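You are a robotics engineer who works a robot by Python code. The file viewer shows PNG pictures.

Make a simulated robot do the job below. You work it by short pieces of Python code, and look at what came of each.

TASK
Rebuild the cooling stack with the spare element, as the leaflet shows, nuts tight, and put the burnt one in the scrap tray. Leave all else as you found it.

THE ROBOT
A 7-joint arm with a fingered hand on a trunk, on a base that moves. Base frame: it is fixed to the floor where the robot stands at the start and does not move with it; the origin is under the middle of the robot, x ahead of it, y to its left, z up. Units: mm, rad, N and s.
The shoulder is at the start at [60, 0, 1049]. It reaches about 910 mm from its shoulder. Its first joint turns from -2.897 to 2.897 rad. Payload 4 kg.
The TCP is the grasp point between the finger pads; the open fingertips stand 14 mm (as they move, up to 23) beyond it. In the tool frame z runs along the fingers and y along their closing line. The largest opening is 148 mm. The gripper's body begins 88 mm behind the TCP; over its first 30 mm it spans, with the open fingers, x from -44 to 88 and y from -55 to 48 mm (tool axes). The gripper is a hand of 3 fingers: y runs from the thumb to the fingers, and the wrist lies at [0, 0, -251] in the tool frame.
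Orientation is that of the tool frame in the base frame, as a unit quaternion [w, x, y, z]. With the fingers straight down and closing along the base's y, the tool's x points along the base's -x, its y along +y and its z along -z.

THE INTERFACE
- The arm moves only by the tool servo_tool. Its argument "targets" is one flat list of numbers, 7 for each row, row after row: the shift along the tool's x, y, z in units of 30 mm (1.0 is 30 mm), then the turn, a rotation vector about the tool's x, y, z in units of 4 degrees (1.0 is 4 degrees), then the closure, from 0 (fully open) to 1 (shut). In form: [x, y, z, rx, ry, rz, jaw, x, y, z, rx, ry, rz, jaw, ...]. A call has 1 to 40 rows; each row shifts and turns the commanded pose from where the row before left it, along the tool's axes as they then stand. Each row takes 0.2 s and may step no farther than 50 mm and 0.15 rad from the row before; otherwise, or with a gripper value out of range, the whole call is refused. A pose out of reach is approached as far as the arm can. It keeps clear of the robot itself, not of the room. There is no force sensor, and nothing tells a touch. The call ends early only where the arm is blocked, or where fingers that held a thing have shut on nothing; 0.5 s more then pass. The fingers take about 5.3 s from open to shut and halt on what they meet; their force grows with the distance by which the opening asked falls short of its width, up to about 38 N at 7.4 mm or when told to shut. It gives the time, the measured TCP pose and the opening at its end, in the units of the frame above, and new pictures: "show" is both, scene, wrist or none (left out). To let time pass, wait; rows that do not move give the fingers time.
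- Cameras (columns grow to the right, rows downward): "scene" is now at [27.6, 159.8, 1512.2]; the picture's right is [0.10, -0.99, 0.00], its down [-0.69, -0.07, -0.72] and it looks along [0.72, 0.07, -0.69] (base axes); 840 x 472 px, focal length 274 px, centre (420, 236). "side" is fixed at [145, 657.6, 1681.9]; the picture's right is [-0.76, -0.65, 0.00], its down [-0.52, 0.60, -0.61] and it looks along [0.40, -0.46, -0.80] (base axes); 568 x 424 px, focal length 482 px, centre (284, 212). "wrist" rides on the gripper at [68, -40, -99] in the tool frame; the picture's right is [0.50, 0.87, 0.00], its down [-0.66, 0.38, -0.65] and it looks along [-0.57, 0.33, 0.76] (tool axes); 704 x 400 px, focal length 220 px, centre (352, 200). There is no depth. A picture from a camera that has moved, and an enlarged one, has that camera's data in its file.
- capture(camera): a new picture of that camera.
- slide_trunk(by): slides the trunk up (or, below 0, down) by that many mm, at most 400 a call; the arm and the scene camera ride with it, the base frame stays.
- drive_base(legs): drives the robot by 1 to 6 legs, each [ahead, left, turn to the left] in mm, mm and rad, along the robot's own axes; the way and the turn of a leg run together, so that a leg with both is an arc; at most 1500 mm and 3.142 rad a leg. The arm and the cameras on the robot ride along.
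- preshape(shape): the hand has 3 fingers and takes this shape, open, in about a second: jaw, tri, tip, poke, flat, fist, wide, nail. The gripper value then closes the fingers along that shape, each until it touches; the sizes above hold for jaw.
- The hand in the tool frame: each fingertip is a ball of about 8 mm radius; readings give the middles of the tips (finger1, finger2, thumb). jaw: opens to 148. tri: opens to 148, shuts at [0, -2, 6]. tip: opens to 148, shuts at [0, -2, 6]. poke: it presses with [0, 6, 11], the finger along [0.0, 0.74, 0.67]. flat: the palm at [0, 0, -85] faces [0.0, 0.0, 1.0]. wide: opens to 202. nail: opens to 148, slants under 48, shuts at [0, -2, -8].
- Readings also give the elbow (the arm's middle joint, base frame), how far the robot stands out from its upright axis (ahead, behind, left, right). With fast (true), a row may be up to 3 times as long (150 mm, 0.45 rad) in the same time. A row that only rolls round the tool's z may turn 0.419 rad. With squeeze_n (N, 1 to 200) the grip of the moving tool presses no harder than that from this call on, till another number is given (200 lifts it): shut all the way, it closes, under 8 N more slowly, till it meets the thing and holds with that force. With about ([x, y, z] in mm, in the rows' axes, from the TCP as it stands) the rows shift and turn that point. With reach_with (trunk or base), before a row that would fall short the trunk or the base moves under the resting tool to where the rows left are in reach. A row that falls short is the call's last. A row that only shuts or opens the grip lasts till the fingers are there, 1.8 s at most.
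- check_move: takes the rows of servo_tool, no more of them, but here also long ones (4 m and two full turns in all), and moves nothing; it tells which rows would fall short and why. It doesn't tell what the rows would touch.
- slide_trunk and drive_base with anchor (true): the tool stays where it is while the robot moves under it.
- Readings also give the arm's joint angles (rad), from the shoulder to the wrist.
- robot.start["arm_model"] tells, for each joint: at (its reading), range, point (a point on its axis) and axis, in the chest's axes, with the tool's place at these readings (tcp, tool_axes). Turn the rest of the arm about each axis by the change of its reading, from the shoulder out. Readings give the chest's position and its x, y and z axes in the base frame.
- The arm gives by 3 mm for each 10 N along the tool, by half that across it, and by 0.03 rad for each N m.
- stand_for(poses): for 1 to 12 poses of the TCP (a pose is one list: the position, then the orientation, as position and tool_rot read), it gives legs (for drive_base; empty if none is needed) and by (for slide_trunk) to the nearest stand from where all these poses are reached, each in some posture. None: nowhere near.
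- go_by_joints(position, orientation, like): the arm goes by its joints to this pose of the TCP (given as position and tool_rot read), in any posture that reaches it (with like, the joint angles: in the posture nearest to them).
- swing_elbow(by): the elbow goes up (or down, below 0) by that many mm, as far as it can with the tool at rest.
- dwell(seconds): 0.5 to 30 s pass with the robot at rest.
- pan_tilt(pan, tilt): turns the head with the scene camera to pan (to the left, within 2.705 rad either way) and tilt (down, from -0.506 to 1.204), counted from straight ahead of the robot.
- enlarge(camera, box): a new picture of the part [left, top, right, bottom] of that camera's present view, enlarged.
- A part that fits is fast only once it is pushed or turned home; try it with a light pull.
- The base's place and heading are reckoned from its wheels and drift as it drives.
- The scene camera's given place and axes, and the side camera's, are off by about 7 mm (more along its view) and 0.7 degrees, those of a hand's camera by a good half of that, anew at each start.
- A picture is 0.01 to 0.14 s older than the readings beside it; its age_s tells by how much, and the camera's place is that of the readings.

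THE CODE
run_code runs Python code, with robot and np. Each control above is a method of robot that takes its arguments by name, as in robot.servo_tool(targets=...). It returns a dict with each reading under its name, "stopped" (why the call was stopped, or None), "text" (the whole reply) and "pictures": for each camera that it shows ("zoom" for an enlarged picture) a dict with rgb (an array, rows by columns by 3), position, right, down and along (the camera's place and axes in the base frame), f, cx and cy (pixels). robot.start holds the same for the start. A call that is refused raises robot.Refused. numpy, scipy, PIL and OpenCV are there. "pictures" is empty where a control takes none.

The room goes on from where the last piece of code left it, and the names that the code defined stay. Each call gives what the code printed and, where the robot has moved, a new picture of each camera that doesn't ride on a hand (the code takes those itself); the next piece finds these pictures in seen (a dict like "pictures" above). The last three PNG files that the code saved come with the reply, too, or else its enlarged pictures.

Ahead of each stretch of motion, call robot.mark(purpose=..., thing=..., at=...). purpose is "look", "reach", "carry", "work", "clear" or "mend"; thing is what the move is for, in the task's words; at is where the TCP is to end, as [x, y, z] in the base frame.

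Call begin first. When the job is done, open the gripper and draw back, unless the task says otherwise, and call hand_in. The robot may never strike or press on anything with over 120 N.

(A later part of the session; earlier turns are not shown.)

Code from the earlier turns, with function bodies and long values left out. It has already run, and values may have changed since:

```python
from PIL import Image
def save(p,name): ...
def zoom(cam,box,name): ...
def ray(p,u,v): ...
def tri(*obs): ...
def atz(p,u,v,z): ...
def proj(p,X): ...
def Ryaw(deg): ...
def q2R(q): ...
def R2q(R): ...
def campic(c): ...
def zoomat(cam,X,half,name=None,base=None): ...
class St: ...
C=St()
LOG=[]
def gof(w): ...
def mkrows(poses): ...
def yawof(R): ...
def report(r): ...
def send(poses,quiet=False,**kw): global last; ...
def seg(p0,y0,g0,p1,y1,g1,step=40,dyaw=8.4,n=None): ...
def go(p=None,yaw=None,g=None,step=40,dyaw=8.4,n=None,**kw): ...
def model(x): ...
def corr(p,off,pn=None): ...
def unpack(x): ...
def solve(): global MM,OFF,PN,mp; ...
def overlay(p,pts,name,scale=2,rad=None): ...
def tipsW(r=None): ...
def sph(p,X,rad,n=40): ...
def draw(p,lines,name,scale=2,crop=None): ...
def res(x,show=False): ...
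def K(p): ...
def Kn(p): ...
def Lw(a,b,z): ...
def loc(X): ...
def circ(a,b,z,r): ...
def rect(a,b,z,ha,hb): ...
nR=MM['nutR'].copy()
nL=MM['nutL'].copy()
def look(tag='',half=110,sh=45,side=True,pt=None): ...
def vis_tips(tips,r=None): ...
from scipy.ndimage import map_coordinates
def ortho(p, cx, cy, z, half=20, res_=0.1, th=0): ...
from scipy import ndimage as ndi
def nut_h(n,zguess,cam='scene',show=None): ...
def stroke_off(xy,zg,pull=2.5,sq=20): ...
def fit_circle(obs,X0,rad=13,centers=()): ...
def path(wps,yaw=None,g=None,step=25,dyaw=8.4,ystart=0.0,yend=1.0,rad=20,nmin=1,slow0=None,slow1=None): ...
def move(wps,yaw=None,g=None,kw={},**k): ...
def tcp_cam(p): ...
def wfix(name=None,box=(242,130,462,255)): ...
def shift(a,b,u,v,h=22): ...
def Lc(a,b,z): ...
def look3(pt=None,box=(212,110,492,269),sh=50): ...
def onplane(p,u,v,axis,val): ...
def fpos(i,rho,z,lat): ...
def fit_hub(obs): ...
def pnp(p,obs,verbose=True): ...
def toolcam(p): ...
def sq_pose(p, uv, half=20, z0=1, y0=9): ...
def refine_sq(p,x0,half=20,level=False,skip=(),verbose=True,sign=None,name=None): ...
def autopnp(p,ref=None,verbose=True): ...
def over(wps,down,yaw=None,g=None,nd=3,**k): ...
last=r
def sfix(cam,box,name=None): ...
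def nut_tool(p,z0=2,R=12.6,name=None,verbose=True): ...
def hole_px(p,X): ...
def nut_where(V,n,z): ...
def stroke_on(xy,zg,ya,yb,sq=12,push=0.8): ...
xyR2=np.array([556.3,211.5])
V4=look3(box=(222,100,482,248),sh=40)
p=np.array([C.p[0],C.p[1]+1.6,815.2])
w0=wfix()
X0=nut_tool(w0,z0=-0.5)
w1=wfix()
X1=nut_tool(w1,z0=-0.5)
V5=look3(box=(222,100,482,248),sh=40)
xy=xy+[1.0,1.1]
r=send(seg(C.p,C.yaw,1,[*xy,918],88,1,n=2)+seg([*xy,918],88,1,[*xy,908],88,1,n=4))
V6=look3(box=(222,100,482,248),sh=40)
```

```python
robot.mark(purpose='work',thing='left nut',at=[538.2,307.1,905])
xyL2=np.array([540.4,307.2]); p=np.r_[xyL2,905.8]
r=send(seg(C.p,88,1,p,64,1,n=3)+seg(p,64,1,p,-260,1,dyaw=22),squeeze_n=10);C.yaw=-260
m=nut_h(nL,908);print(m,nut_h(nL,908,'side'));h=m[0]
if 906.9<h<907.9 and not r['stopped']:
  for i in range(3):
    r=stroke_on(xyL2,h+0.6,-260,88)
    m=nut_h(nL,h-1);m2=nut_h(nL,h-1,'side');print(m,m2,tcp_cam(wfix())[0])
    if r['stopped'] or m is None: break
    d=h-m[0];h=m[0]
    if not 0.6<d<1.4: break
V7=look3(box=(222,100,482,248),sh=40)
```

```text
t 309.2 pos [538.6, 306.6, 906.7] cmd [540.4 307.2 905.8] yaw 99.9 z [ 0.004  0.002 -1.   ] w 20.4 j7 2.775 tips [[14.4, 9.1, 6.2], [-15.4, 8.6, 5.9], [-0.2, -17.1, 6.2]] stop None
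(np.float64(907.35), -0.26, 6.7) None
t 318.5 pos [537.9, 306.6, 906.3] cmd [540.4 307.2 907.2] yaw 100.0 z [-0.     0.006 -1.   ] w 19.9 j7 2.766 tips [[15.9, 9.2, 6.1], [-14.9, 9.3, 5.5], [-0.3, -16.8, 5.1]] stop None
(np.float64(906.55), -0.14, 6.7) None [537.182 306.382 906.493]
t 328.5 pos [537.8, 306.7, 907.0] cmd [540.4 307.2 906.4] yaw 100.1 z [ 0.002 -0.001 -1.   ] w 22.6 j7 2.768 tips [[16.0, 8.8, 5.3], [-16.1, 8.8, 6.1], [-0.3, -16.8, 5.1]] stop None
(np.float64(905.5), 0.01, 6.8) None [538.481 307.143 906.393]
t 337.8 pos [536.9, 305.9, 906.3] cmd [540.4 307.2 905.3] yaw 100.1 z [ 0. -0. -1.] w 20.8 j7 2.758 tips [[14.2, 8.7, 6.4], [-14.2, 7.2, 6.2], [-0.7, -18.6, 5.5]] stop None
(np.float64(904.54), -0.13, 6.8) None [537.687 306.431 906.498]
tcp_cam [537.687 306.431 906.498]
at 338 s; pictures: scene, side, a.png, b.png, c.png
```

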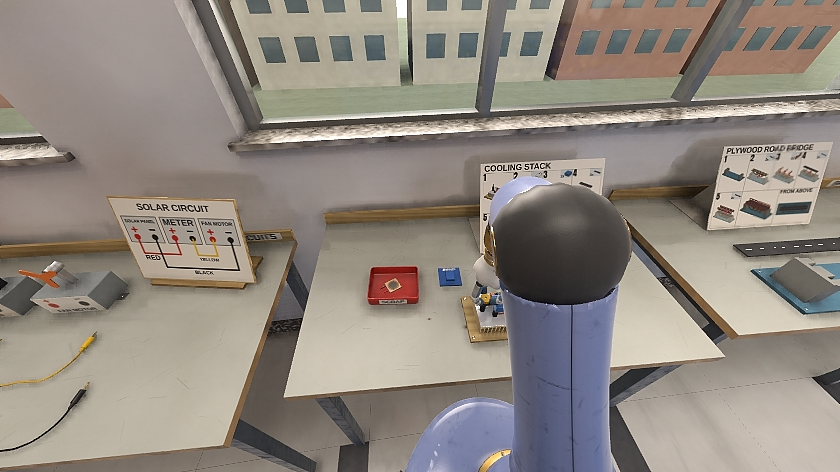

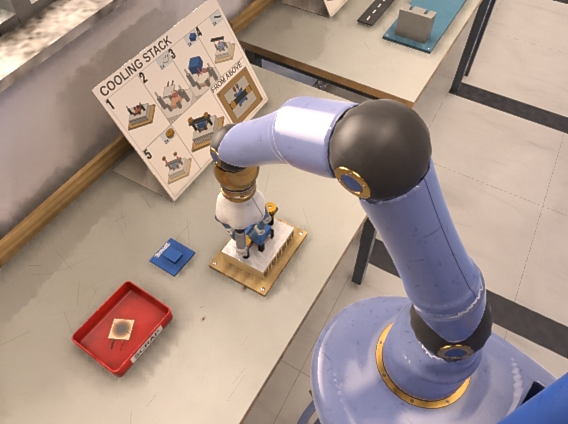

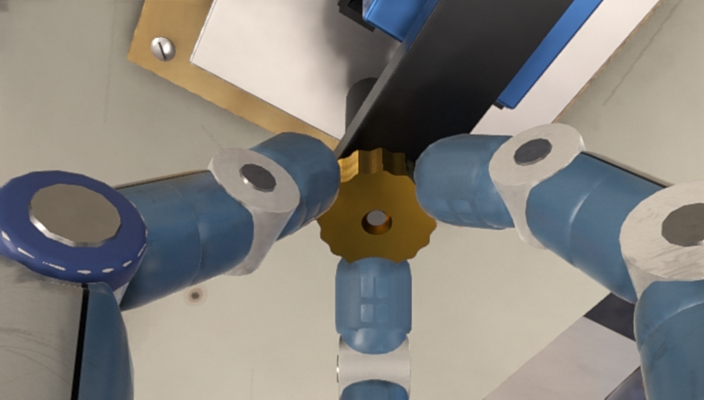

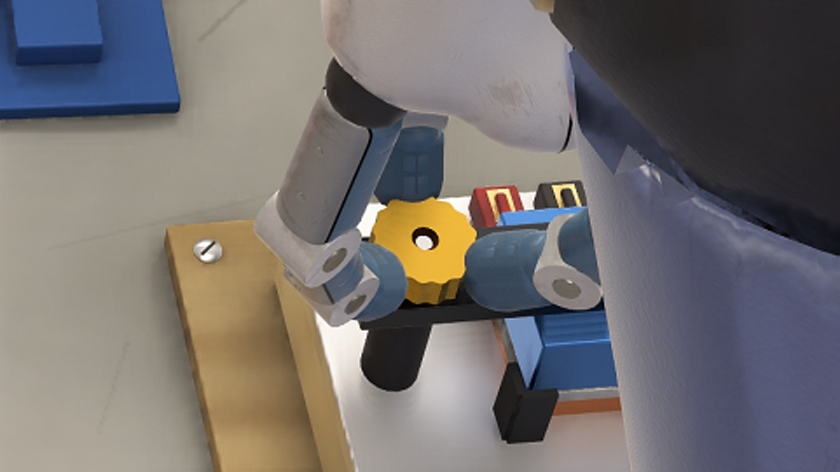

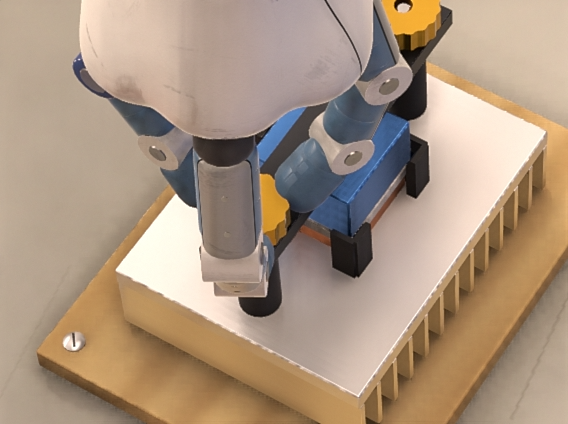

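```python
def knurl(p,z0=1.2):
    """phase of the 16 teeth in the tool frame (deg)"""
    q=toolcam(p);f_=p['rgb'].astype(float);Y=ndi.gaussian_filter((f_[...,0]-f_[...,2])/(f_[...,0]+f_[...,2]+20),0.6)
    c=np.zeros(2);ang=np.radians(np.r_[np.arange(68,116,.5),np.arange(184,232,.5)]);rs=np.arange(8.5,16.5,.05)
    for it in range(2):
        X=np.stack([c[0]+np.outer(np.cos(ang),rs),c[1]+np.outer(np.sin(ang),rs),np.full((len(ang),len(rs)),z0)],-1).reshape(-1,3)
        uv=proj(q,X)-.5;V=map_coordinates(Y,[uv[:,1],uv[:,0]],order=1).reshape(len(ang),-1)
        th=0.5*(np.median(V[:,:10])+np.clip(V[:,-10:].mean(1),0,.3))
        re=rs[np.argmax(V<th[:,None],1)]
        a1=(ang<2.5)*1.;A=np.c_[np.cos(16*ang),np.sin(16*ang),a1,1-a1,a1*ang,(1-a1)*ang]
        co=np.linalg.lstsq(A,re,rcond=None)[0]
    return np.degrees(np.arctan2(co[1],co[0]))/16,np.hypot(co[0],co[1]),np.std(A@co-re)
print(knurl(V7[0]),knurl(V4[0]))
def tighten(n,ymin,step=14):
    ph=knurl(wfix())[0];tot=0;slips=0
    while C.yaw-step>=ymin:
        r=go(yaw=C.yaw-step,n=1,quiet=True)
        k=knurl(wfix());d=((ph-k[0])+4)%22.5-4;ph=k[0];tot+=step-d
        print('yaw',C.yaw,'read %.1f'%yawof(q2R(r['tool_rot'])),'slip %.1f'%d,'nut turned %.1f'%tot,np.round(k[1:],2),nut_h(n,904.3),r['fingertips'])
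        slips=slips+1 if d>0.75*step else 0
        if slips>=1 or r['stopped'] or tot>95: break
p=np.r_[xyL2+[0.3,0.3],904.6]
ps=[(C.p,C.R,0.77),(p,Ryaw(C.yaw+8),0.77)]+seg(p,C.yaw+8,.77,p,-110,.77,dyaw=23.9)+[(p,Ryaw(-110),1.0)]
r=send(ps,squeeze_n=20);C.yaw=-110
tighten(nL,-260)
V8=look3(box=(222,100,482,248),sh=40)
```

```text
(np.float64(-2.8643380327340724), np.float64(0.22926221069651576), np.float64(0.18880535115979458)) (np.float64(9.939878722351558), np.float64(0.1311719155688752), np.float64(0.23067036298866073))
t 341.8 pos [538.2, 307.6, 905.1] cmd [540.7 307.5 904.6] yaw -110.0 z [ 0.003 -0.    -1.   ] w 21.4 j7 0.37 tips [[13.5, 7.8, 6.1], [-15.1, 9.2, 5.2], [-0.7, -18.6, 5.5]] stop None
yaw -124 read -123.9 slip 2.4 nut turned 11.6 [0.23 0.23] (np.float64(904.45), -0.2, 6.8) [[14.9, 7.5, 5.7], [-15.1, 9.2, 5.2], [-0.7, -18.6, 5.5]]
yaw -138 read -137.8 slip 0.5 nut turned 25.1 [0.21 0.19] (np.float64(904.56), -0.17, 6.7) [[14.9, 7.5, 5.7], [-15.1, 9.2, 5.2], [-0.7, -18.6, 5.5]]
yaw -152 read -152.1 slip 0.2 nut turned 38.9 [0.22 0.19] (np.float64(904.52), -0.07, 6.7) [[14.9, 7.5, 5.7], [-15.1, 9.2, 5.2], [-0.7, -18.6, 5.5]]
yaw -166 read -166.1 slip -0.2 nut turned 53.2 [0.24 0.23] (np.float64(904.42), -0.2, 6.7) [[14.9, 7.5, 5.7], [-15.1, 9.2, 5.2], [-0.7, -18.6, 5.5]]
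yaw -180 read -179.9 slip 0.5 nut turned 66.7 [0.15 0.25] (np.float64(904.4), -0.25, 6.7) [[14.9, 7.5, 5.7], [-15.1, 9.2, 5.2], [-0.7, -18.6, 5.5]]
yaw -194 read 166.2 slip 1.8 nut turned 78.9 [0.17 0.21] (np.float64(904.31), -0.22, 6.7) [[14.5, 7.7, 5.2], [-15.1, 9.2, 5.2], [-0.7, -18.6, 5.5]]
yaw -208 read 152.2 slip 7.2 nut turned 85.7 [0.06 0.24] (np.float64(904.38), -0.24, 6.7) [[15.1, 7.2, 5.6], [-15.0, 10.0, 5.5], [-0.7, -18.6, 5.5]]
yaw -222 read 138.3 slip -3.8 nut turned 103.5 [0.22 0.19] None [[14.8, 6.3, 4.9], [-14.0, 11.2, 4.8], [-0.2, -16.8, 4.4]]
tcp_cam [539.378 306.049 906.342]
at 347 s; pictures: scene, side, a.png, b.png, c.png
```

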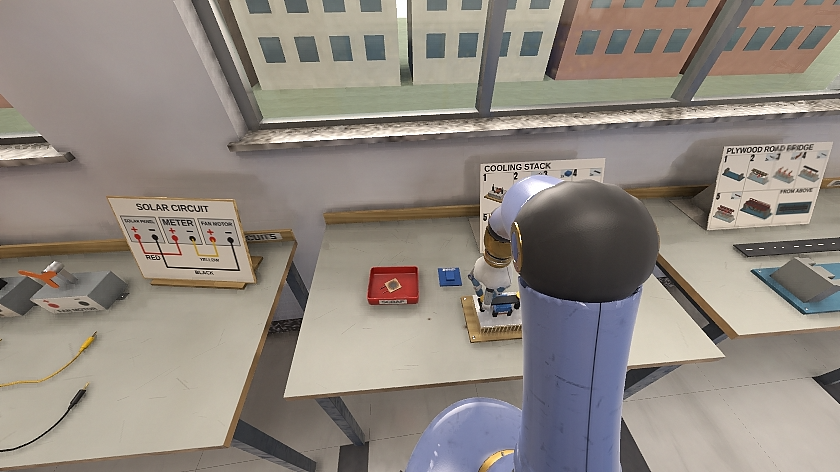

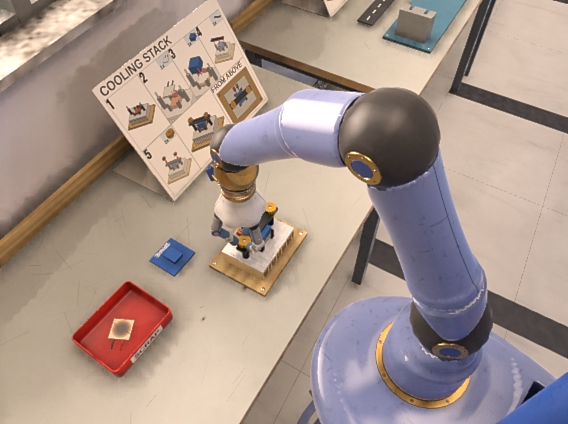

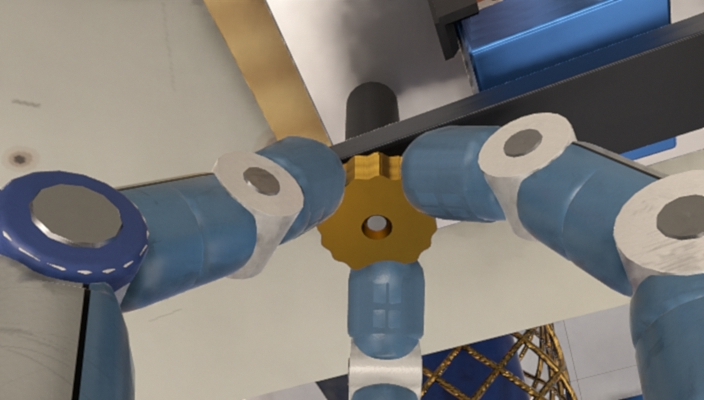

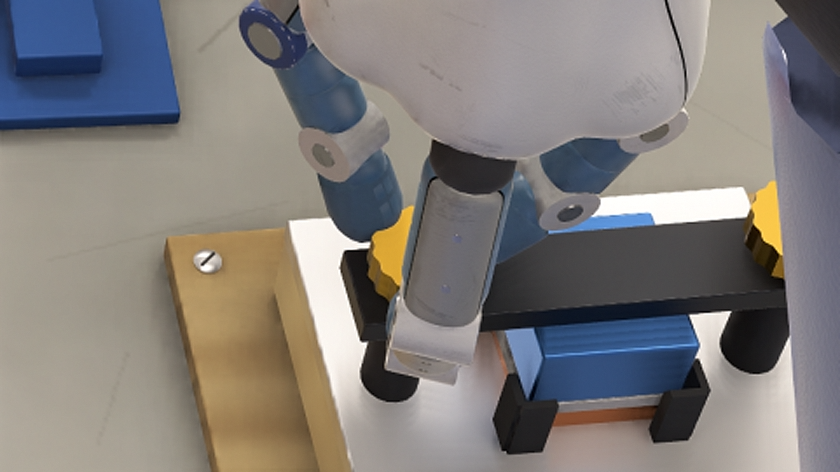

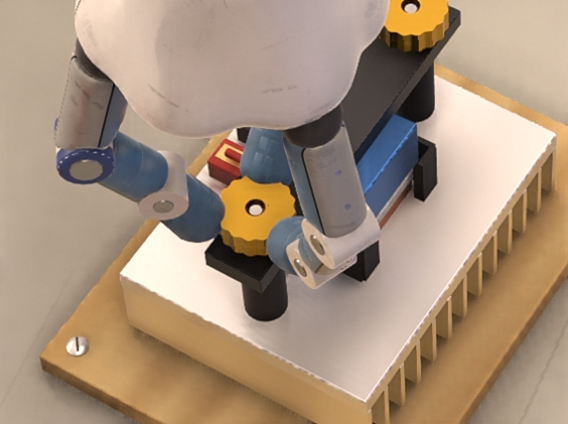

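```python
import inspect
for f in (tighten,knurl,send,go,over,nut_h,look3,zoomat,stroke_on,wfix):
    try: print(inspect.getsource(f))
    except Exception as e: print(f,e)
print(C.p,C.yaw,C.g)
print(type(V8), V8.keys() if isinstance(V8,dict) else len(V8))
```

```text
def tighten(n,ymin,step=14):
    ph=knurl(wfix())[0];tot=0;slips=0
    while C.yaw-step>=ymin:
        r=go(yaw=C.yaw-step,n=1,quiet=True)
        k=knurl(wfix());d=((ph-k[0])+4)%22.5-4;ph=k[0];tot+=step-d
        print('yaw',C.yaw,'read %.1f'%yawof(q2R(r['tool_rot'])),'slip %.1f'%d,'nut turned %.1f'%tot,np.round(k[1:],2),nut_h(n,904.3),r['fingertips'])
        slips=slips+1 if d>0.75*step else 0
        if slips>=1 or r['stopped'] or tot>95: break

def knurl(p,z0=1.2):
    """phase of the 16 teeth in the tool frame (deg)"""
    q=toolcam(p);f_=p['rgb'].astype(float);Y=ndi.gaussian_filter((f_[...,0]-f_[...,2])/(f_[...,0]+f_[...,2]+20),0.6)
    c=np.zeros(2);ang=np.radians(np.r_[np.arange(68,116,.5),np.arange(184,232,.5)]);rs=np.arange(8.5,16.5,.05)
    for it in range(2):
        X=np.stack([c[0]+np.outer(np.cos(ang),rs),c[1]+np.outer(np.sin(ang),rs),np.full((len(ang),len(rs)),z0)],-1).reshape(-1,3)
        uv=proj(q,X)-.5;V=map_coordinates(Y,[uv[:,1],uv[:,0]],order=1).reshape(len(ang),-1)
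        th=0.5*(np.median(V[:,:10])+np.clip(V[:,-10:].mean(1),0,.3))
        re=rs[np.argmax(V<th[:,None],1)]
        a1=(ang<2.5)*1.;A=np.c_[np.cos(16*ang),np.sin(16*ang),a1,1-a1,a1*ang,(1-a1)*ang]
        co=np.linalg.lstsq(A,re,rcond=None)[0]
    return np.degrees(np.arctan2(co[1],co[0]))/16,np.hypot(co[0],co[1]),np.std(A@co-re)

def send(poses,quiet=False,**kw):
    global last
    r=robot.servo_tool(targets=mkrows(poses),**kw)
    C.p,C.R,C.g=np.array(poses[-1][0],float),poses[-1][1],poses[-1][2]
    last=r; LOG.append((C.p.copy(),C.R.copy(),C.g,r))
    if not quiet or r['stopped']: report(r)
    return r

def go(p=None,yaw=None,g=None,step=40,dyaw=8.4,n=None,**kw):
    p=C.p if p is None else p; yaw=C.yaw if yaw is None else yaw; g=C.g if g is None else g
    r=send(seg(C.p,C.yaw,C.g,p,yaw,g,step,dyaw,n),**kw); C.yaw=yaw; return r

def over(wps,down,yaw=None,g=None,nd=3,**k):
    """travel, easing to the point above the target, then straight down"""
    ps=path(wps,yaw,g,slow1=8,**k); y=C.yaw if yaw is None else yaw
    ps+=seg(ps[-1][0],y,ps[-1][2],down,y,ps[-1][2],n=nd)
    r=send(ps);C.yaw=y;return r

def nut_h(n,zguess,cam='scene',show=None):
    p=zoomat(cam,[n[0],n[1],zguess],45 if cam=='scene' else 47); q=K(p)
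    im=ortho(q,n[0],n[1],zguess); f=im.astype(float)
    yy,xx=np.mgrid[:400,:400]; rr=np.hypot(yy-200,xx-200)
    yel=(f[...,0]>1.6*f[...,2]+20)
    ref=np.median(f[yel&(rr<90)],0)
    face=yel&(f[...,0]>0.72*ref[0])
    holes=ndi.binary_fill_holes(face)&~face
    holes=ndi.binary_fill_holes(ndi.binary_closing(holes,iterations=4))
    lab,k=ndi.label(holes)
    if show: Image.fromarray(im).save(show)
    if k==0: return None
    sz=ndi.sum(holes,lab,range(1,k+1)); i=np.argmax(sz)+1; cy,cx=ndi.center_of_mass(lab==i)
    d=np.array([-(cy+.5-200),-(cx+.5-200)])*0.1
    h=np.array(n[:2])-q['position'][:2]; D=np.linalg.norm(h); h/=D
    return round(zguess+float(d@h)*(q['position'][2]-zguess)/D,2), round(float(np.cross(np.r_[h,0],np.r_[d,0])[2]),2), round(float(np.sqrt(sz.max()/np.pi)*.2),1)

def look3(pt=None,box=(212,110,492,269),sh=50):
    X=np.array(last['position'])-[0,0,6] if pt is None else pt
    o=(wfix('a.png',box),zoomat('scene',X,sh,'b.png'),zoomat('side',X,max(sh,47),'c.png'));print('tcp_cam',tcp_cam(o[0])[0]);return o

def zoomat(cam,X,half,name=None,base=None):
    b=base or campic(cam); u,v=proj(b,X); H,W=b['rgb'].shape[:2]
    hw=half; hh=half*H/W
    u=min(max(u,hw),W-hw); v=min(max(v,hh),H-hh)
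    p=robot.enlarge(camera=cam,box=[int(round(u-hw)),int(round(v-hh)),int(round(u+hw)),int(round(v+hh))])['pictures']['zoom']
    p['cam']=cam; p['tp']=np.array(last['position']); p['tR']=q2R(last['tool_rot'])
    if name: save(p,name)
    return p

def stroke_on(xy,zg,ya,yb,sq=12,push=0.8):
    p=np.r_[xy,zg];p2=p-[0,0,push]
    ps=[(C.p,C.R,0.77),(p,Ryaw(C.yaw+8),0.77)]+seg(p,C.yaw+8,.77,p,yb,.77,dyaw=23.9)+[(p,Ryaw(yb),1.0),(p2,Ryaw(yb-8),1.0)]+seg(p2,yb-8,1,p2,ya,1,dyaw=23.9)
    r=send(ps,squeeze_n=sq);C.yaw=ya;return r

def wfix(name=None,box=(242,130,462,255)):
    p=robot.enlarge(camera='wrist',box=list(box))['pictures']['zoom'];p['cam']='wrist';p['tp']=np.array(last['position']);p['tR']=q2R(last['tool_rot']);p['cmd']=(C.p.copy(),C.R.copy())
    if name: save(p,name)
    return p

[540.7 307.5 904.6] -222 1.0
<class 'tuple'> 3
at 347 s; pictures: none, as the robot has not moved
```

```python
V9=look3(np.r_[nL,904.3])
print(knurl(wfix()),last['fingertips'],last['position'],yawof(q2R(last['tool_rot'])),last['joints'] if 'joints' in last else last.keys())
```

```text
Traceback (most recent call last):
  File "code106", line 1, in <module>
    V9=look3(np.r_[nL,904.3])
  File "code37", line 4, in look3
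    o=(wfix('a.png',box),zoomat('scene',X,sh,'b.png'),zoomat('side',X,max(sh,47),'c.png'));print('tcp_cam',tcp_cam(o[0])[0]);return o
                         ~~~~~~^^^^^^^^^^^^^^^^^^^^^^
  File "code7", line 6, in zoomat
    b=base or campic(cam); u,v=proj(b,X); H,W=b['rgb'].shape[:2]
                               ~~~~^^^^^
  File "code4", line 13, in proj
    r=np.array(X,float)-p['position'];z=r@p['along']
      ~~~~~~~~~~~~~~~~~^~~~~~~~~~~~~~
ValueError: operands could not be broadcast together with shapes (4,) (3,)
at 347 s; pictures: a.png
```

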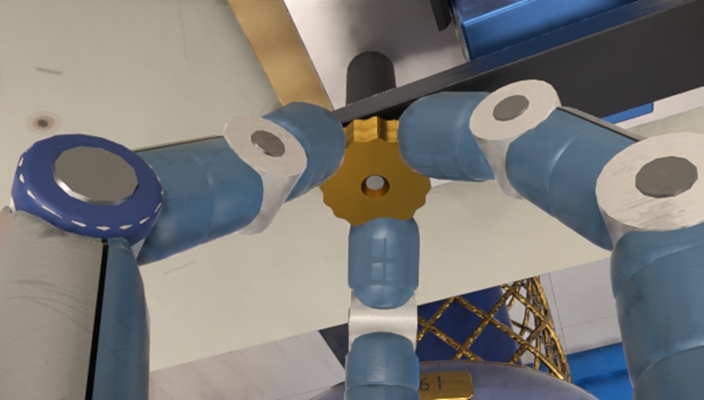

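```python
print(nL,nR,xyR2)
V9=look3(np.r_[nL[:2],904.3])
print(knurl(wfix()),last['fingertips'],last['position'],yawof(q2R(last['tool_rot'])));print(last['text'])
```

```text
[538.183 307.118 904.101] [554.966 212.214 904.101] [556.3 211.5]
tcp_cam [539.378 306.049 906.342]
(np.float64(4.4923366321842275), np.float64(0.21562256575524258), np.float64(0.19490777765853554)) [[14.8, 6.3, 4.9], [-14.0, 11.2, 4.8], [-0.2, -16.8, 4.4]] [539.4, 305.5, 904.2] 138.27067762437554
time_s: 347.0
position: [539.4, 305.5, 904.2]
tool_rot: [-0.002, 0.934, -0.356, 0.0]
grip_width: 22.7
shape: jaw
fingertips: [[14.8, 6.3, 4.9], [-14.0, 11.2, 4.8], [-0.2, -16.8, 4.4]]
joint angles: [-0.506, 0.34, -0.497, 2.054, 0.23, 0.796, 2.164]
elbow: [283.7, 326.4, 1356.2]
joints allow a turn about the tool's z of: [1.571, -6.283]
trunk travel left (down, up): [-484.0, 106.0]
robot x, y, heading: [87.0, 277.3, -0.009]
stands out: [556.0, 325.0, 335.0, 299.0]
chest position: [89.0, 278.5, 1048.2]
chest axes: [[1.0, -0.0058, -0.0003], [0.0058, 1.0, 0.0001], [0.0003, -0.0001, 1.0]]
head pan, tilt: [0.101, 0.766]
at 347 s; pictures: a.png, b.png, c.png
```

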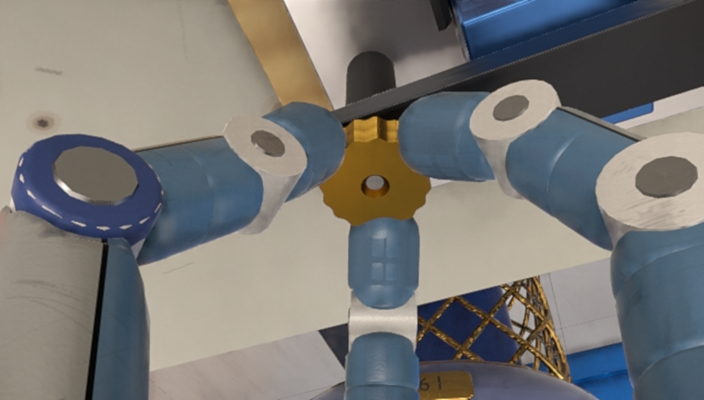

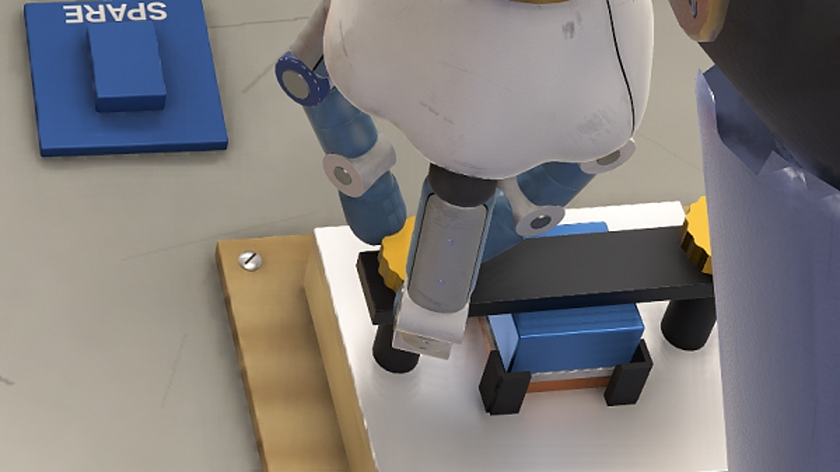

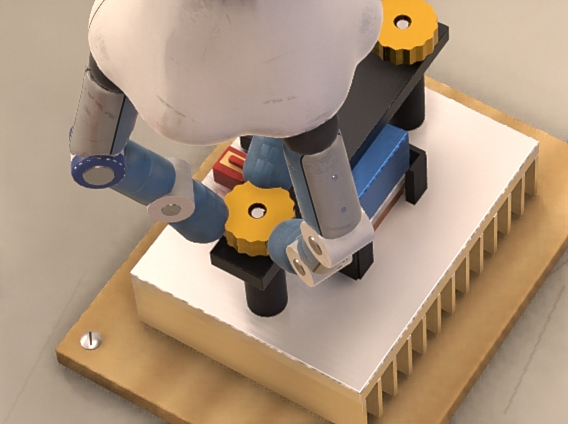

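```python
robot.mark(purpose='work',thing='left nut',at=[float(x) for x in C.p])
k0=knurl(wfix())
r=go(yaw=C.yaw-10,n=1)
k1=knurl(wfix());print(k0,k1,'slip',((k0[0]-k1[0])+6)%22.5-6)
V10=look3(np.r_[nL[:2],904.3])
ims=[ortho(K(v[2]),nL[0],nL[1],904.3) for v in (V9,V10)]
imw=[ortho(K(v[0]),nL[0],nL[1],904.3) for v in (V9,V10)]
Image.fromarray(np.vstack([np.hstack(ims),np.hstack(imw)])).save('d.png')
```

```text
t 347.7 pos [539.6, 305.1, 904.2] cmd [540.7 307.5 904.6] yaw 128.2 z [ 0.004  0.005 -1.   ] w 21.9 j7 2.325 tips [[14.8, 6.3, 4.9], [-14.0, 11.2, 4.8], [-0.2, -16.8, 4.4]] stop None
(np.float64(4.493686866814442), np.float64(0.21891415798710123), np.float64(0.19321966861062795)) (np.float64(1.6404061540664576), np.float64(0.27795205237408926), np.float64(0.14328363158285118)) slip 2.853280712747985
tcp_cam [539.198 304.796 905.13 ]
at 348 s; pictures: scene, side, b.png, c.png, d.png
```

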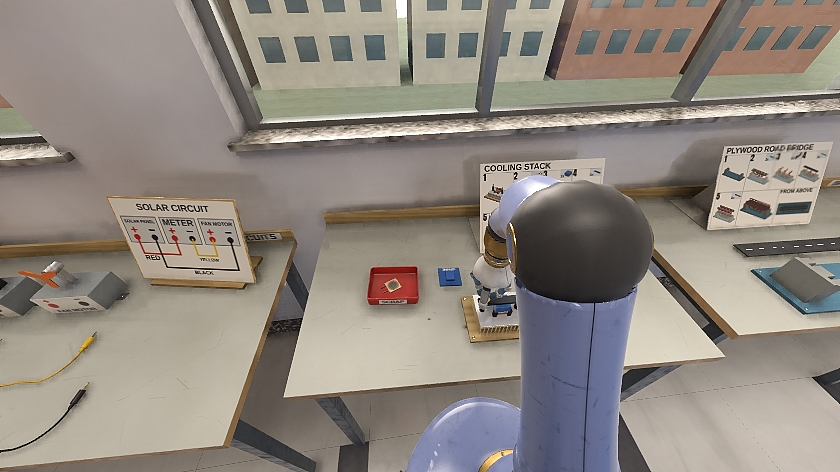

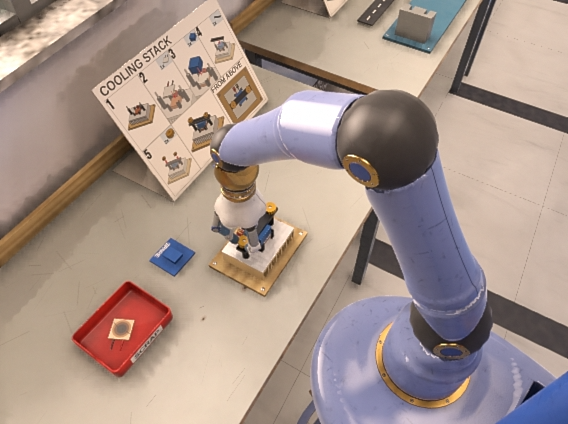

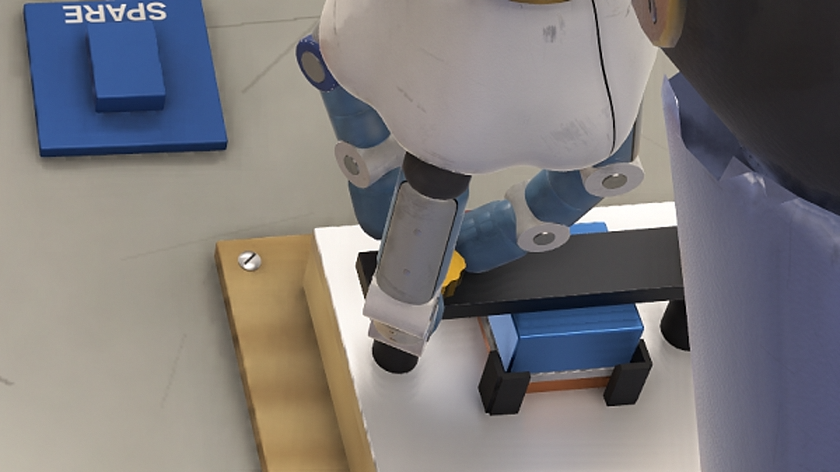

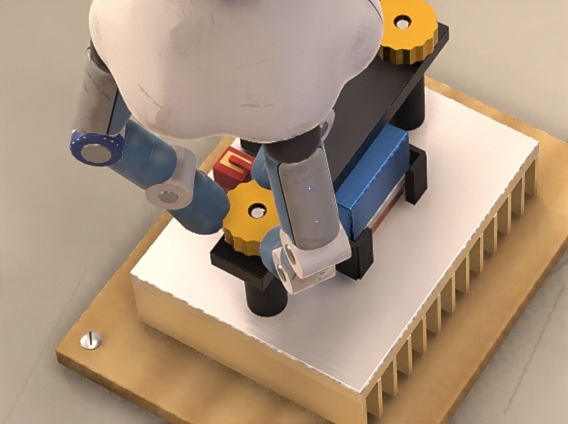

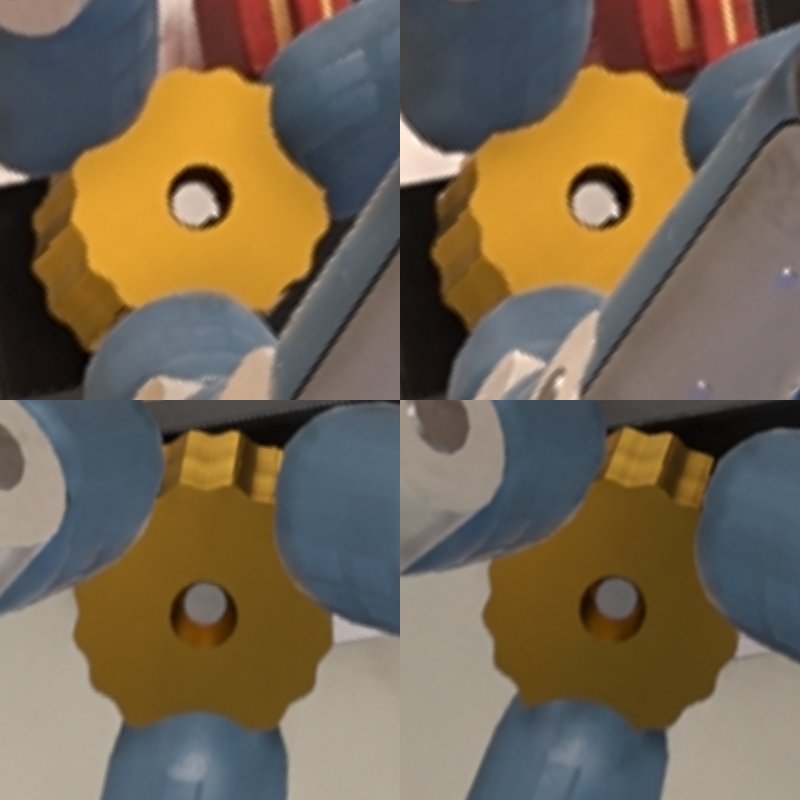

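```python
p=robot.enlarge(camera='side',box=[85,0,285,200])['pictures']['zoom'];save(p,'a.png')
p=robot.enlarge(camera='side',box=[140,100,240,190])['pictures']['zoom'];save(p,'b.png')
for i,(p_,R_,g_,r_) in enumerate(LOG):
    print(i,r_['time_s'],np.round(p_,1),round(yawof(R_),1),round(g_,2),r_['position'],r_['grip_width'])
```

```text
0 4.9 [ 548.  205. 1045.] -87.0 0.25 [547.6, 203.2, 1043.6] 103.9
1 7.3 [560. 222. 990.] -171.0 0.48 [560.4, 221.7, 988.5] 76.6
2 9.8 [559. 220. 940.] 105.0 0.68 [559.8, 219.9, 939.6] 47.2
3 11.1 [554.6 212.8 906.5] 100.0 0.73 [554.8, 211.1, 905.9] 37.5
4 13.4 [553.8 213.7 906.5] 100.0 1.0 [554.5, 212.7, 905.3] 22.4
5 14.6 [553.8 213.7 906.5] 156.0 1.0 [554.1, 212.6, 905.5] 21.5
6 17.5 [553.8 213.7 906.5] 62.0 1.0 [556.1, 214.4, 906.0] 21.4
7 26.8 [553.6 213.3 909. ] 74.0 1.0 [553.1, 212.6, 906.8] 22.0
8 36.2 [553.6 213.3 909.9] 74.0 1.0 [553.6, 211.9, 908.4] 21.9
9 45.5 [553.6 213.3 910.8] 74.0 1.0 [553.1, 212.1, 908.7] 21.3
10 54.9 [553.6 213.3 911.8] 74.0 1.0 [554.7, 213.2, 911.8] 18.4
11 59.5 [556. 416. 840.] -80.0 1.0 [557.6, 415.6, 838.6] 19.5
12 60.7 [556.  416.  818.3] -100.0 1.0 [557.6, 415.1, 818.1] 19.4
13 62.4 [556.  416.  818.3] -100.0 0.75 [557.6, 415.2, 817.7] 36.3
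14 67.3 [537.1 308.1 906.5] 94.0 0.75 [538.2, 307.4, 906.0] 36.3
15 72.3 [537.1 308.1 907.3] 88.0 1.0 [537.9, 308.2, 906.4] 21.9
16 81.6 [537.  307.7 909. ] 88.0 1.0 [538.4, 308.4, 906.3] 21.7
17 90.9 [537.  307.7 910. ] 88.0 1.0 [538.2, 307.0, 907.1] 18.3
18 100.2 [537.  307.7 910.6] 88.0 1.0 [539.0, 307.0, 908.8] 17.7
19 109.4 [537.  307.7 911.3] 88.0 1.0 [538.1, 307.4, 909.9] 20.2
20 112.9 [486.  412.  816.5] -10.0 1.0 [488.0, 411.2, 815.9] 20.2
21 113.6 [486. 412. 814.] -10.0 1.0 [488.3, 411.9, 814.0] 21.2
22 115.0 [486.  412.  816.3] -10.0 0.75 [488.3, 412.0, 814.2] 37.8
23 117.9 [551.3 261.6 895. ] -80.0 0.66 [552.1, 261.5, 893.9] 49.3
24 119.1 [551.3 261.6 895. ] -80.0 1.0 [551.9, 261.4, 894.0] 32.5
25 120.3 [551.3 261.6 922. ] -80.0 1.0 [551.8, 262.8, 920.9] 31.7
26 121.5 [551.3 261.6 894.7] -80.0 1.0 [551.0, 261.2, 894.9] 31.7
27 124.9 [551.3 261.6 897.7] -80.0 1.0 [555.6, 261.5, 896.8] 16.3
28 126.3 [553.5 262.  922. ] -80.0 1.0 [554.5, 261.7, 920.6] 2.9
29 129.4 [555.3 210.4 891. ] 10.0 0.74 [555.4, 210.3, 892.1] 38.1
30 130.7 [555.3 210.4 889.5] 10.0 1.0 [555.2, 209.7, 889.7] 24.8
31 132.0 [555.5 209.1 917. ] 10.0 1.0 [554.6, 208.7, 917.8] 24.1
32 133.1 [555.5 209.1 902. ] 10.0 1.0 [555.1, 207.7, 902.3] 23.3
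33 135.1 [555.5 209.1 888.7] 10.0 0.72 [555.0, 208.8, 887.1] 41.5
34 138.7 [552.5 260.7 895. ] -80.0 0.68 [552.6, 258.9, 895.5] 47.3
35 140.9 [552.3 261.6 893.6] -80.0 0.83 [552.0, 262.0, 896.8] 27.2
36 142.8 [552.3 261.6 915. ] -80.0 0.66 [551.5, 262.0, 916.0] 50.1
37 147.2 [552.3 261.6 915. ] -80.0 0.68 [551.6, 261.9, 915.8] 48.4
38 149.5 [552.4 261.4 882. ] -80.0 0.76 [551.1, 260.8, 881.6] 35.7
39 150.3 [553.3 261.6 879. ] -80.0 0.76 [551.3, 261.1, 880.0] 36.0
40 151.4 [553.3 261.6 879. ] -80.0 1.0 [552.8, 261.3, 878.7] 30.0
41 152.1 [553.3 261.6 888. ] -80.0 1.0 [553.1, 260.1, 888.5] 28.7
42 155.8 [549.4  77.4 799.8] -80.0 1.0 [547.4, 76.7, 799.4] 28.5
43 157.5 [549.4  77.4 799.2] -80.0 0.71 [547.3, 76.8, 799.6] 45.5
44 158.5 [549.4  77.4 854.2] -80.0 0.71 [549.4, 77.8, 855.2] 40.5
45 163.3 [541.5 259.1 904.7] -80.0 0.62 [540.0, 259.9, 904.9] 56.8
46 166.1 [541.9 258.4 879.7] -80.0 1.0 [540.6, 256.8, 879.0] 35.6
47 167.2 [541.8 258.8 904.7] -80.0 1.0 [541.1, 258.5, 905.8] 34.8
48 170.1 [626.3 129.9 822.3] -80.0 1.0 [625.7, 129.6, 821.1] 34.8
49 171.7 [626.3 129.9 821.7] -80.0 0.62 [625.8, 129.7, 821.0] 57.2
50 174.5 [538.6 258.3 896.7] -80.0 0.62 [537.1, 258.5, 897.3] 57.0
51 176.0 [538.6 258.  867.7] -80.0 0.62 [538.5, 257.6, 867.4] 57.0
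52 179.0 [538.6 258.3 860.9] -80.0 1.0 [536.6, 258.3, 861.1] 32.9
53 180.2 [538.6 258.3 879.7] -80.0 1.0 [537.8, 257.6, 879.5] 32.7
54 185.1 [635. 557. 818.] 37.0 1.0 [634.1, 558.2, 818.0] 31.8
55 187.4 [635.  557.  817.2] 37.0 0.62 [634.1, 557.5, 818.3] 53.3
56 190.1 [685.3 395.6 848. ] 97.8 0.61 [684.1, 394.5, 847.3] 56.7
57 193.0 [685.5 395.1 824.4] 97.8 1.0 [683.3, 394.1, 825.5] 31.2
58 193.8 [685.5 395.1 838.4] 97.8 1.0 [684.0, 394.8, 839.3] 31.6
59 194.8 [681.5 391.1 862.4] 72.8 1.0 [680.6, 392.1, 863.2] 31.7
60 199.6 [538.4 258.3 893.7] -80.0 1.0 [536.6, 257.3, 893.8] 31.0
61 201.3 [538.6 258.2 862.1] -80.0 1.0 [538.3, 258.2, 862.4] 31.0
62 202.9 [538.6 258.2 862.1] -80.0 0.62 [538.3, 258.4, 862.3] 55.7
63 206.1 [626.3 129.9 822.3] -80.0 0.62 [626.9, 128.7, 833.0] 56.8
64 207.2 [626.3 129.9 852. ] -80.0 0.62 [625.0, 130.5, 851.6] 55.2
65 209.1 [622.6 101.8 822.7] -77.4 0.58 [622.6, 100.5, 823.6] 60.3
66 211.0 [622.6 101.8 822.7] -77.4 1.0 [622.6, 100.7, 823.8] 34.3
67 214.8 [541.2 258.8 899.7] -80.0 1.0 [538.0, 259.0, 900.7] 34.7
68 216.4 [542.  258.3 879.9] -80.8 1.0 [540.3, 257.9, 880.9] 34.3
69 218.8 [542.  258.3 937.9] -80.8 0.62 [539.8, 258.4, 939.0] 55.5
70 223.9 [549.4  77.4 813.2] -80.0 0.68 [547.8, 76.5, 813.1] 47.5
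71 224.8 [549.4  77.1 798.6] -80.0 0.68 [548.8, 76.6, 800.8] 48.6
72 226.7 [549.4  77.1 798.6] -80.0 1.0 [548.8, 78.2, 798.4] 27.3
73 227.6 [549.4  77.1 812.6] -80.0 1.0 [548.2, 77.4, 812.6] 26.7
74 231.3 [554.5 261.4 903.7] -80.0 1.0 [553.5, 263.1, 903.1] 26.3
75 232.6 [555.3 261.1 889.7] -80.5 1.0 [553.0, 261.3, 890.1] 26.3
76 233.6 [555.1 261.2 879.1] -80.5 1.0 [553.3, 262.0, 882.3] 27.9
77 235.9 [555.1 261.2 939.1] -80.5 0.69 [554.8, 261.4, 941.5] 47.6
78 241.2 [558.7 416.8 836. ] 5.0 0.72 [555.4, 416.3, 836.7] 41.3
79 244.0 [540.  304.6 901.7] 70.0 0.72 [538.2, 306.7, 902.4] 41.8
80 245.1 [541.5 300.3 901.7] 70.0 0.72 [539.1, 301.3, 902.4] 41.8
81 248.1 [559.6 417.  832. ] 70.0 0.72 [557.2, 418.7, 833.5] 41.8
82 250.3 [560.9 416.7 815.3] 70.0 1.0 [558.2, 417.2, 816.2] 18.7
83 251.1 [560.9 416.7 830.3] 70.0 1.0 [556.9, 417.6, 830.3] 18.7
84 254.4 [557.6 211.4 920. ] 72.0 1.0 [556.9, 211.2, 919.9] 19.1
85 255.9 [557.2 210.3 908. ] 72.0 1.0 [555.8, 211.0, 907.8] 20.0
86 259.9 [556.4 211.  905.8] 84.0 1.0 [556.0, 210.9, 905.3] 20.1
87 269.9 [556.3 211.5 907.2] 84.0 1.0 [555.2, 211.9, 906.0] 21.4
88 278.9 [556.3 211.5 906.3] 84.0 1.0 [554.7, 212.2, 905.6] 20.2
89 288.2 [556.3 211.5 905.2] 84.0 1.0 [554.5, 212.0, 905.4] 21.6
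90 290.2 [556.3 211.5 905.2] 84.0 0.72 [555.1, 210.4, 907.2] 42.6
91 295.4 [489.3 411.2 832. ] -100.0 0.72 [486.3, 411.4, 832.1] 42.3
92 297.7 [489.3 412.8 815.2] -100.0 1.0 [487.2, 412.6, 816.3] 19.7
93 298.5 [489.3 412.8 830.2] -92.0 1.0 [487.7, 412.1, 831.4] 19.8
94 303.6 [540.4 305.8 920. ] 88.0 1.0 [538.5, 305.9, 921.3] 20.3
95 305.1 [541.4 306.9 908. ] 88.0 1.0 [540.3, 306.9, 907.2] 19.7
96 309.2 [540.4 307.2 905.8] 100.0 1.0 [538.6, 306.6, 906.7] 20.4
97 318.5 [540.4 307.2 907.2] 100.0 1.0 [537.9, 306.6, 906.3] 19.9
98 328.5 [540.4 307.2 906.4] 100.0 1.0 [537.8, 306.7, 907.0] 22.6
99 337.8 [540.4 307.2 905.3] 100.0 1.0 [536.9, 305.9, 906.3] 20.8
100 341.8 [540.7 307.5 904.6] -110.0 1.0 [538.2, 307.6, 905.1] 21.4
101 342.4 [540.7 307.5 904.6] -124.0 1.0 [538.1, 307.3, 905.1] 21.3
102 343.0 [540.7 307.5 904.6] -138.0 1.0 [538.2, 307.1, 905.1] 21.3
103 343.7 [540.7 307.5 904.6] -152.0 1.0 [538.4, 306.4, 905.1] 21.3
104 344.3 [540.7 307.5 904.6] -166.0 1.0 [538.4, 306.4, 905.0] 21.2
105 344.9 [540.7 307.5 904.6] -180.0 1.0 [538.3, 306.6, 904.9] 22.2
106 345.6 [540.7 307.5 904.6] 166.0 1.0 [538.3, 306.5, 904.8] 22.1
107 346.3 [540.7 307.5 904.6] 152.0 1.0 [538.4, 306.8, 904.8] 22.2
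108 347.0 [540.7 307.5 904.6] 138.0 1.0 [539.4, 305.5, 904.2] 22.7
109 347.7 [540.7 307.5 904.6] 128.0 1.0 [539.6, 305.1, 904.2] 21.9
at 348 s; pictures: a.png, b.png
```

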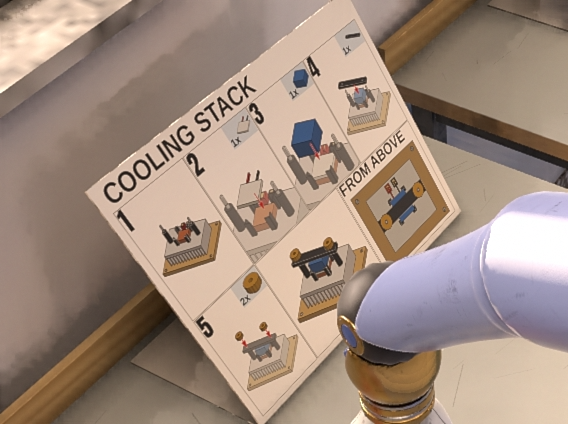

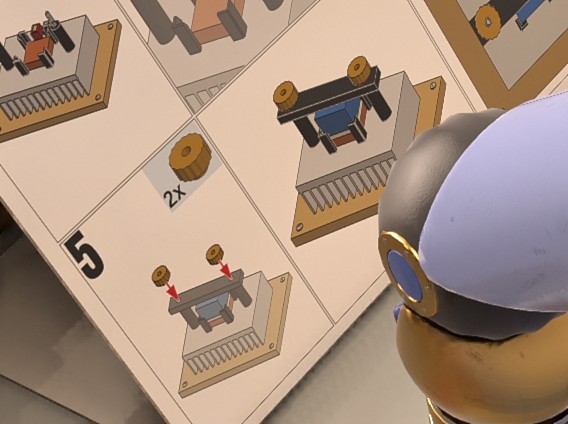

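```python
from scipy.optimize import least_squares
def wphase(p,n,z=904.3,dbg=None):
    q=K(p);im=ortho(q,n[0],n[1],z);f=im.astype(float)
    Y=ndi.gaussian_filter((f[...,0]-f[...,2])/(f[...,0]+f[...,2]+20),1.0)
    h=np.array(n[:2])-q['position'][:2];a0=np.arctan2(h[1],h[0])  # far side from the camera
    ang=a0+np.radians(np.arange(-100,100,.5));rs=np.arange(9,17,.05)
    row=200-np.outer(np.cos(ang),rs)*10-.5;col=200-np.outer(np.sin(ang),rs)*10-.5
    V=map_coordinates(Y,[row,col],order=1)
    inn=np.median(V[:,:10][V[:,:10]>.3]);out=V[:,-25:].mean(1)
    th=0.5*(inn+np.clip(out,-.2,.3));re=rs[np.argmax(V<th[:,None],1)]
    ok=(re>11)&(re<15)&(V.min(1)>-0.06)&(out<.3)
    x=re*np.cos(ang);y=re*np.sin(ang);x=x[ok];y=y[ok]
    def res(v):
        a=np.arctan2(y-v[1],x-v[0]);return np.hypot(x-v[0],y-v[1])-(v[2]+v[3]*np.cos(16*a)+v[4]*np.sin(16*a))
    s=least_squares(lambda v:np.r_[res(v),5*(v[2]-12.7)],[0,0,12.7,0,0],loss='soft_l1',f_scale=.1);v=s.x
    return round(np.degrees(np.arctan2(v[4],v[3]))/16%22.5,1),np.round(v[:3],2),round(np.hypot(v[3],v[4]),2),round(np.median(abs(res(v))),2),ok.sum()
for V in (V8,V9,V10):
    print([wphase(V[i],nL) for i in (0,2)],)
print(nut_h(nL,904.3,'side'),nut_h(nR,904.3,'side'))
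```

```text
[(np.float64(10.4), array([-1.41, -0.36, 12.74]), np.float64(0.34), np.float64(0.02), np.int64(223)), (np.float64(9.4), array([ 0.14, -0.33, 13.  ]), np.float64(0.22), np.float64(0.06), np.int64(81))]
[(np.float64(10.4), array([-1.42, -0.36, 12.73]), np.float64(0.34), np.float64(0.02), np.int64(223)), (np.float64(9.4), array([ 0.17, -0.43, 12.97]), np.float64(0.22), np.float64(0.05), np.int64(107))]
[(np.float64(3.6), array([-0.79, -1.29, 12.58]), np.float64(0.34), np.float64(0.03), np.int64(210)), (np.float64(0.1), array([ 0.39,  1.01, 12.7 ]), np.float64(0.98), np.float64(0.04), np.int64(13))]
(np.float64(904.71), 0.21, 6.6) (np.float64(904.65), 0.11, 6.6)
at 348 s; pictures: 792_zoom.png, 794_zoom.png
```

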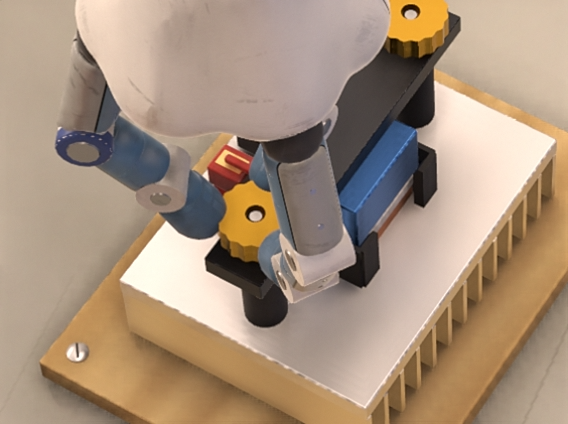

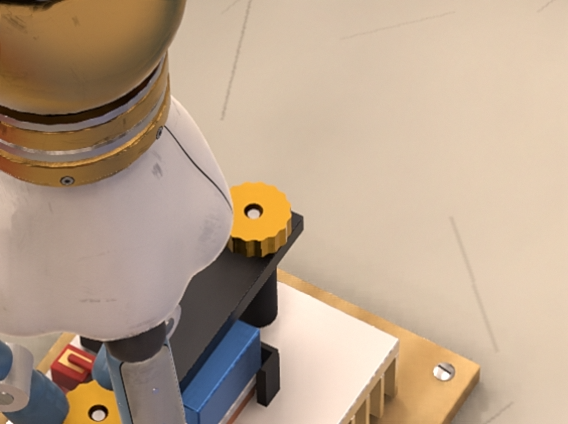

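```python
def tight2(n,ymin,step=14,sq=None):
    ph=wphase(wfix(),n)[0];out=[]
    while C.yaw-step>=ymin:
        kw={} if sq is None else dict(squeeze_n=sq)
        r=go(yaw=C.yaw-step,n=1,quiet=True,**kw)
        w=wfix('a.png');k=wphase(w,n);d=((ph-k[0])+3)%22.5-3;ph=k[0];out.append(w)
        print('yaw',C.yaw,'read %.1f'%yawof(q2R(r['tool_rot'])),'nut turned %.1f'%d,k,r['position'],r['fingertips'],r['stopped'])
        if d<0.2*step or r['stopped']: break
    return out
robot.mark(purpose='work',thing='left nut',at=[float(x) for x in C.p])
W=tight2(nL,-261)
```

```text
yaw -246 read 114.7 nut turned 10.9 (np.float64(15.2), array([-0.67,  0.13, 12.59]), np.float64(0.34), np.float64(0.02), np.int64(220)) [539.2, 305.9, 905.7] [[14.8, 6.3, 4.9], [-15.3, 10.8, 5.0], [0.2, -16.5, 5.5]] None
yaw -260 read 100.7 nut turned 11.2 (np.float64(4.0), array([-0.19,  0.39, 12.63]), np.float64(0.35), np.float64(0.02), np.int64(215)) [539.1, 305.6, 905.8] [[14.8, 6.3, 4.9], [-14.9, 10.4, 5.6], [-0.6, -16.7, 3.6]] None
at 349 s; pictures: scene, side, a.png
```

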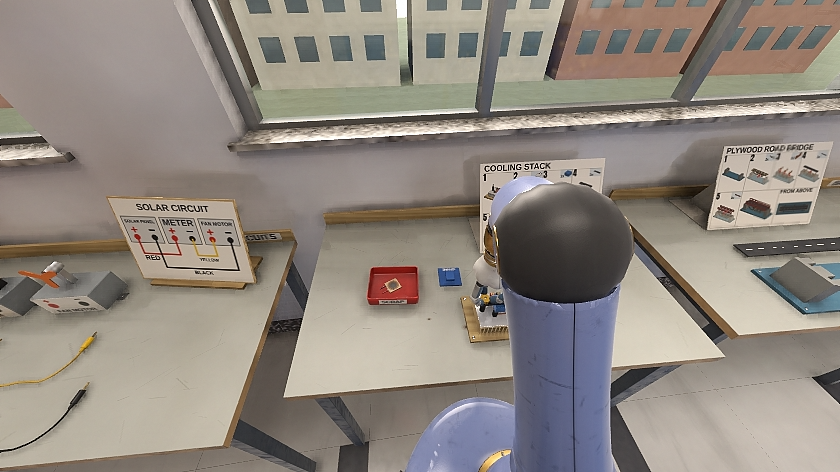

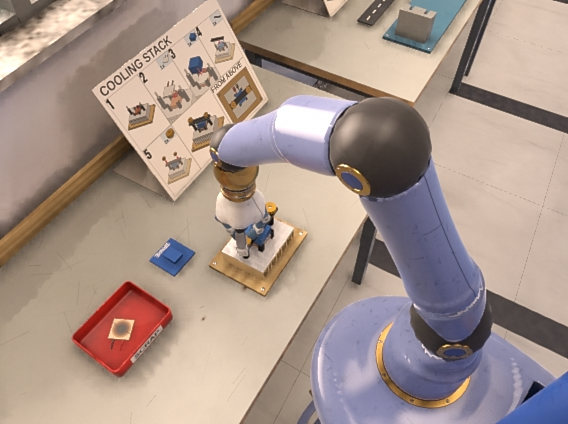

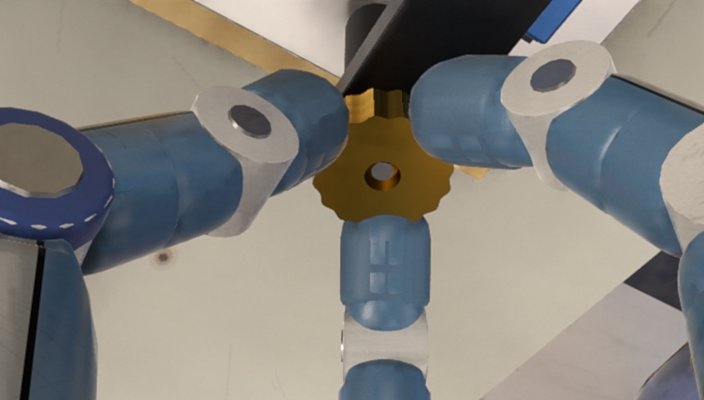

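```python
robot.mark(purpose='work',thing='left nut',at=[540.2,307.8,904.6])
p=np.array([540.2,307.8,904.6])
ps=[(C.p,C.R,0.77),(p,Ryaw(C.yaw+8),0.77)]+seg(p,C.yaw+8,.77,p,-133,.77,dyaw=23.9)
r=send(ps);C.yaw=-133
print(nut_h(nL,904.3),nut_h(nL,904.3,'side'),wphase(wfix(),nL))
V11=look3(np.r_[nL[:2],904.3])
```

```text
t 352.5 pos [539.1, 308.4, 906.6] cmd [540.2 307.8 904.6] yaw -133.0 z [ 0.001 -0.002 -1.   ] w 33.8 j7 0.756 tips [[20.4, 11.4, 5.8], [-22.1, 12.2, 6.4], [0.3, -25.1, 5.8]] stop None
(np.float64(904.47), -0.18, 6.7) None (np.float64(4.1), array([-0.31, -1.15, 12.88]), np.float64(0.33), np.float64(0.06), np.int64(237))
tcp_cam [538.519 308.52  906.28 ]
at 353 s; pictures: scene, side, a.png, b.png, c.png
```

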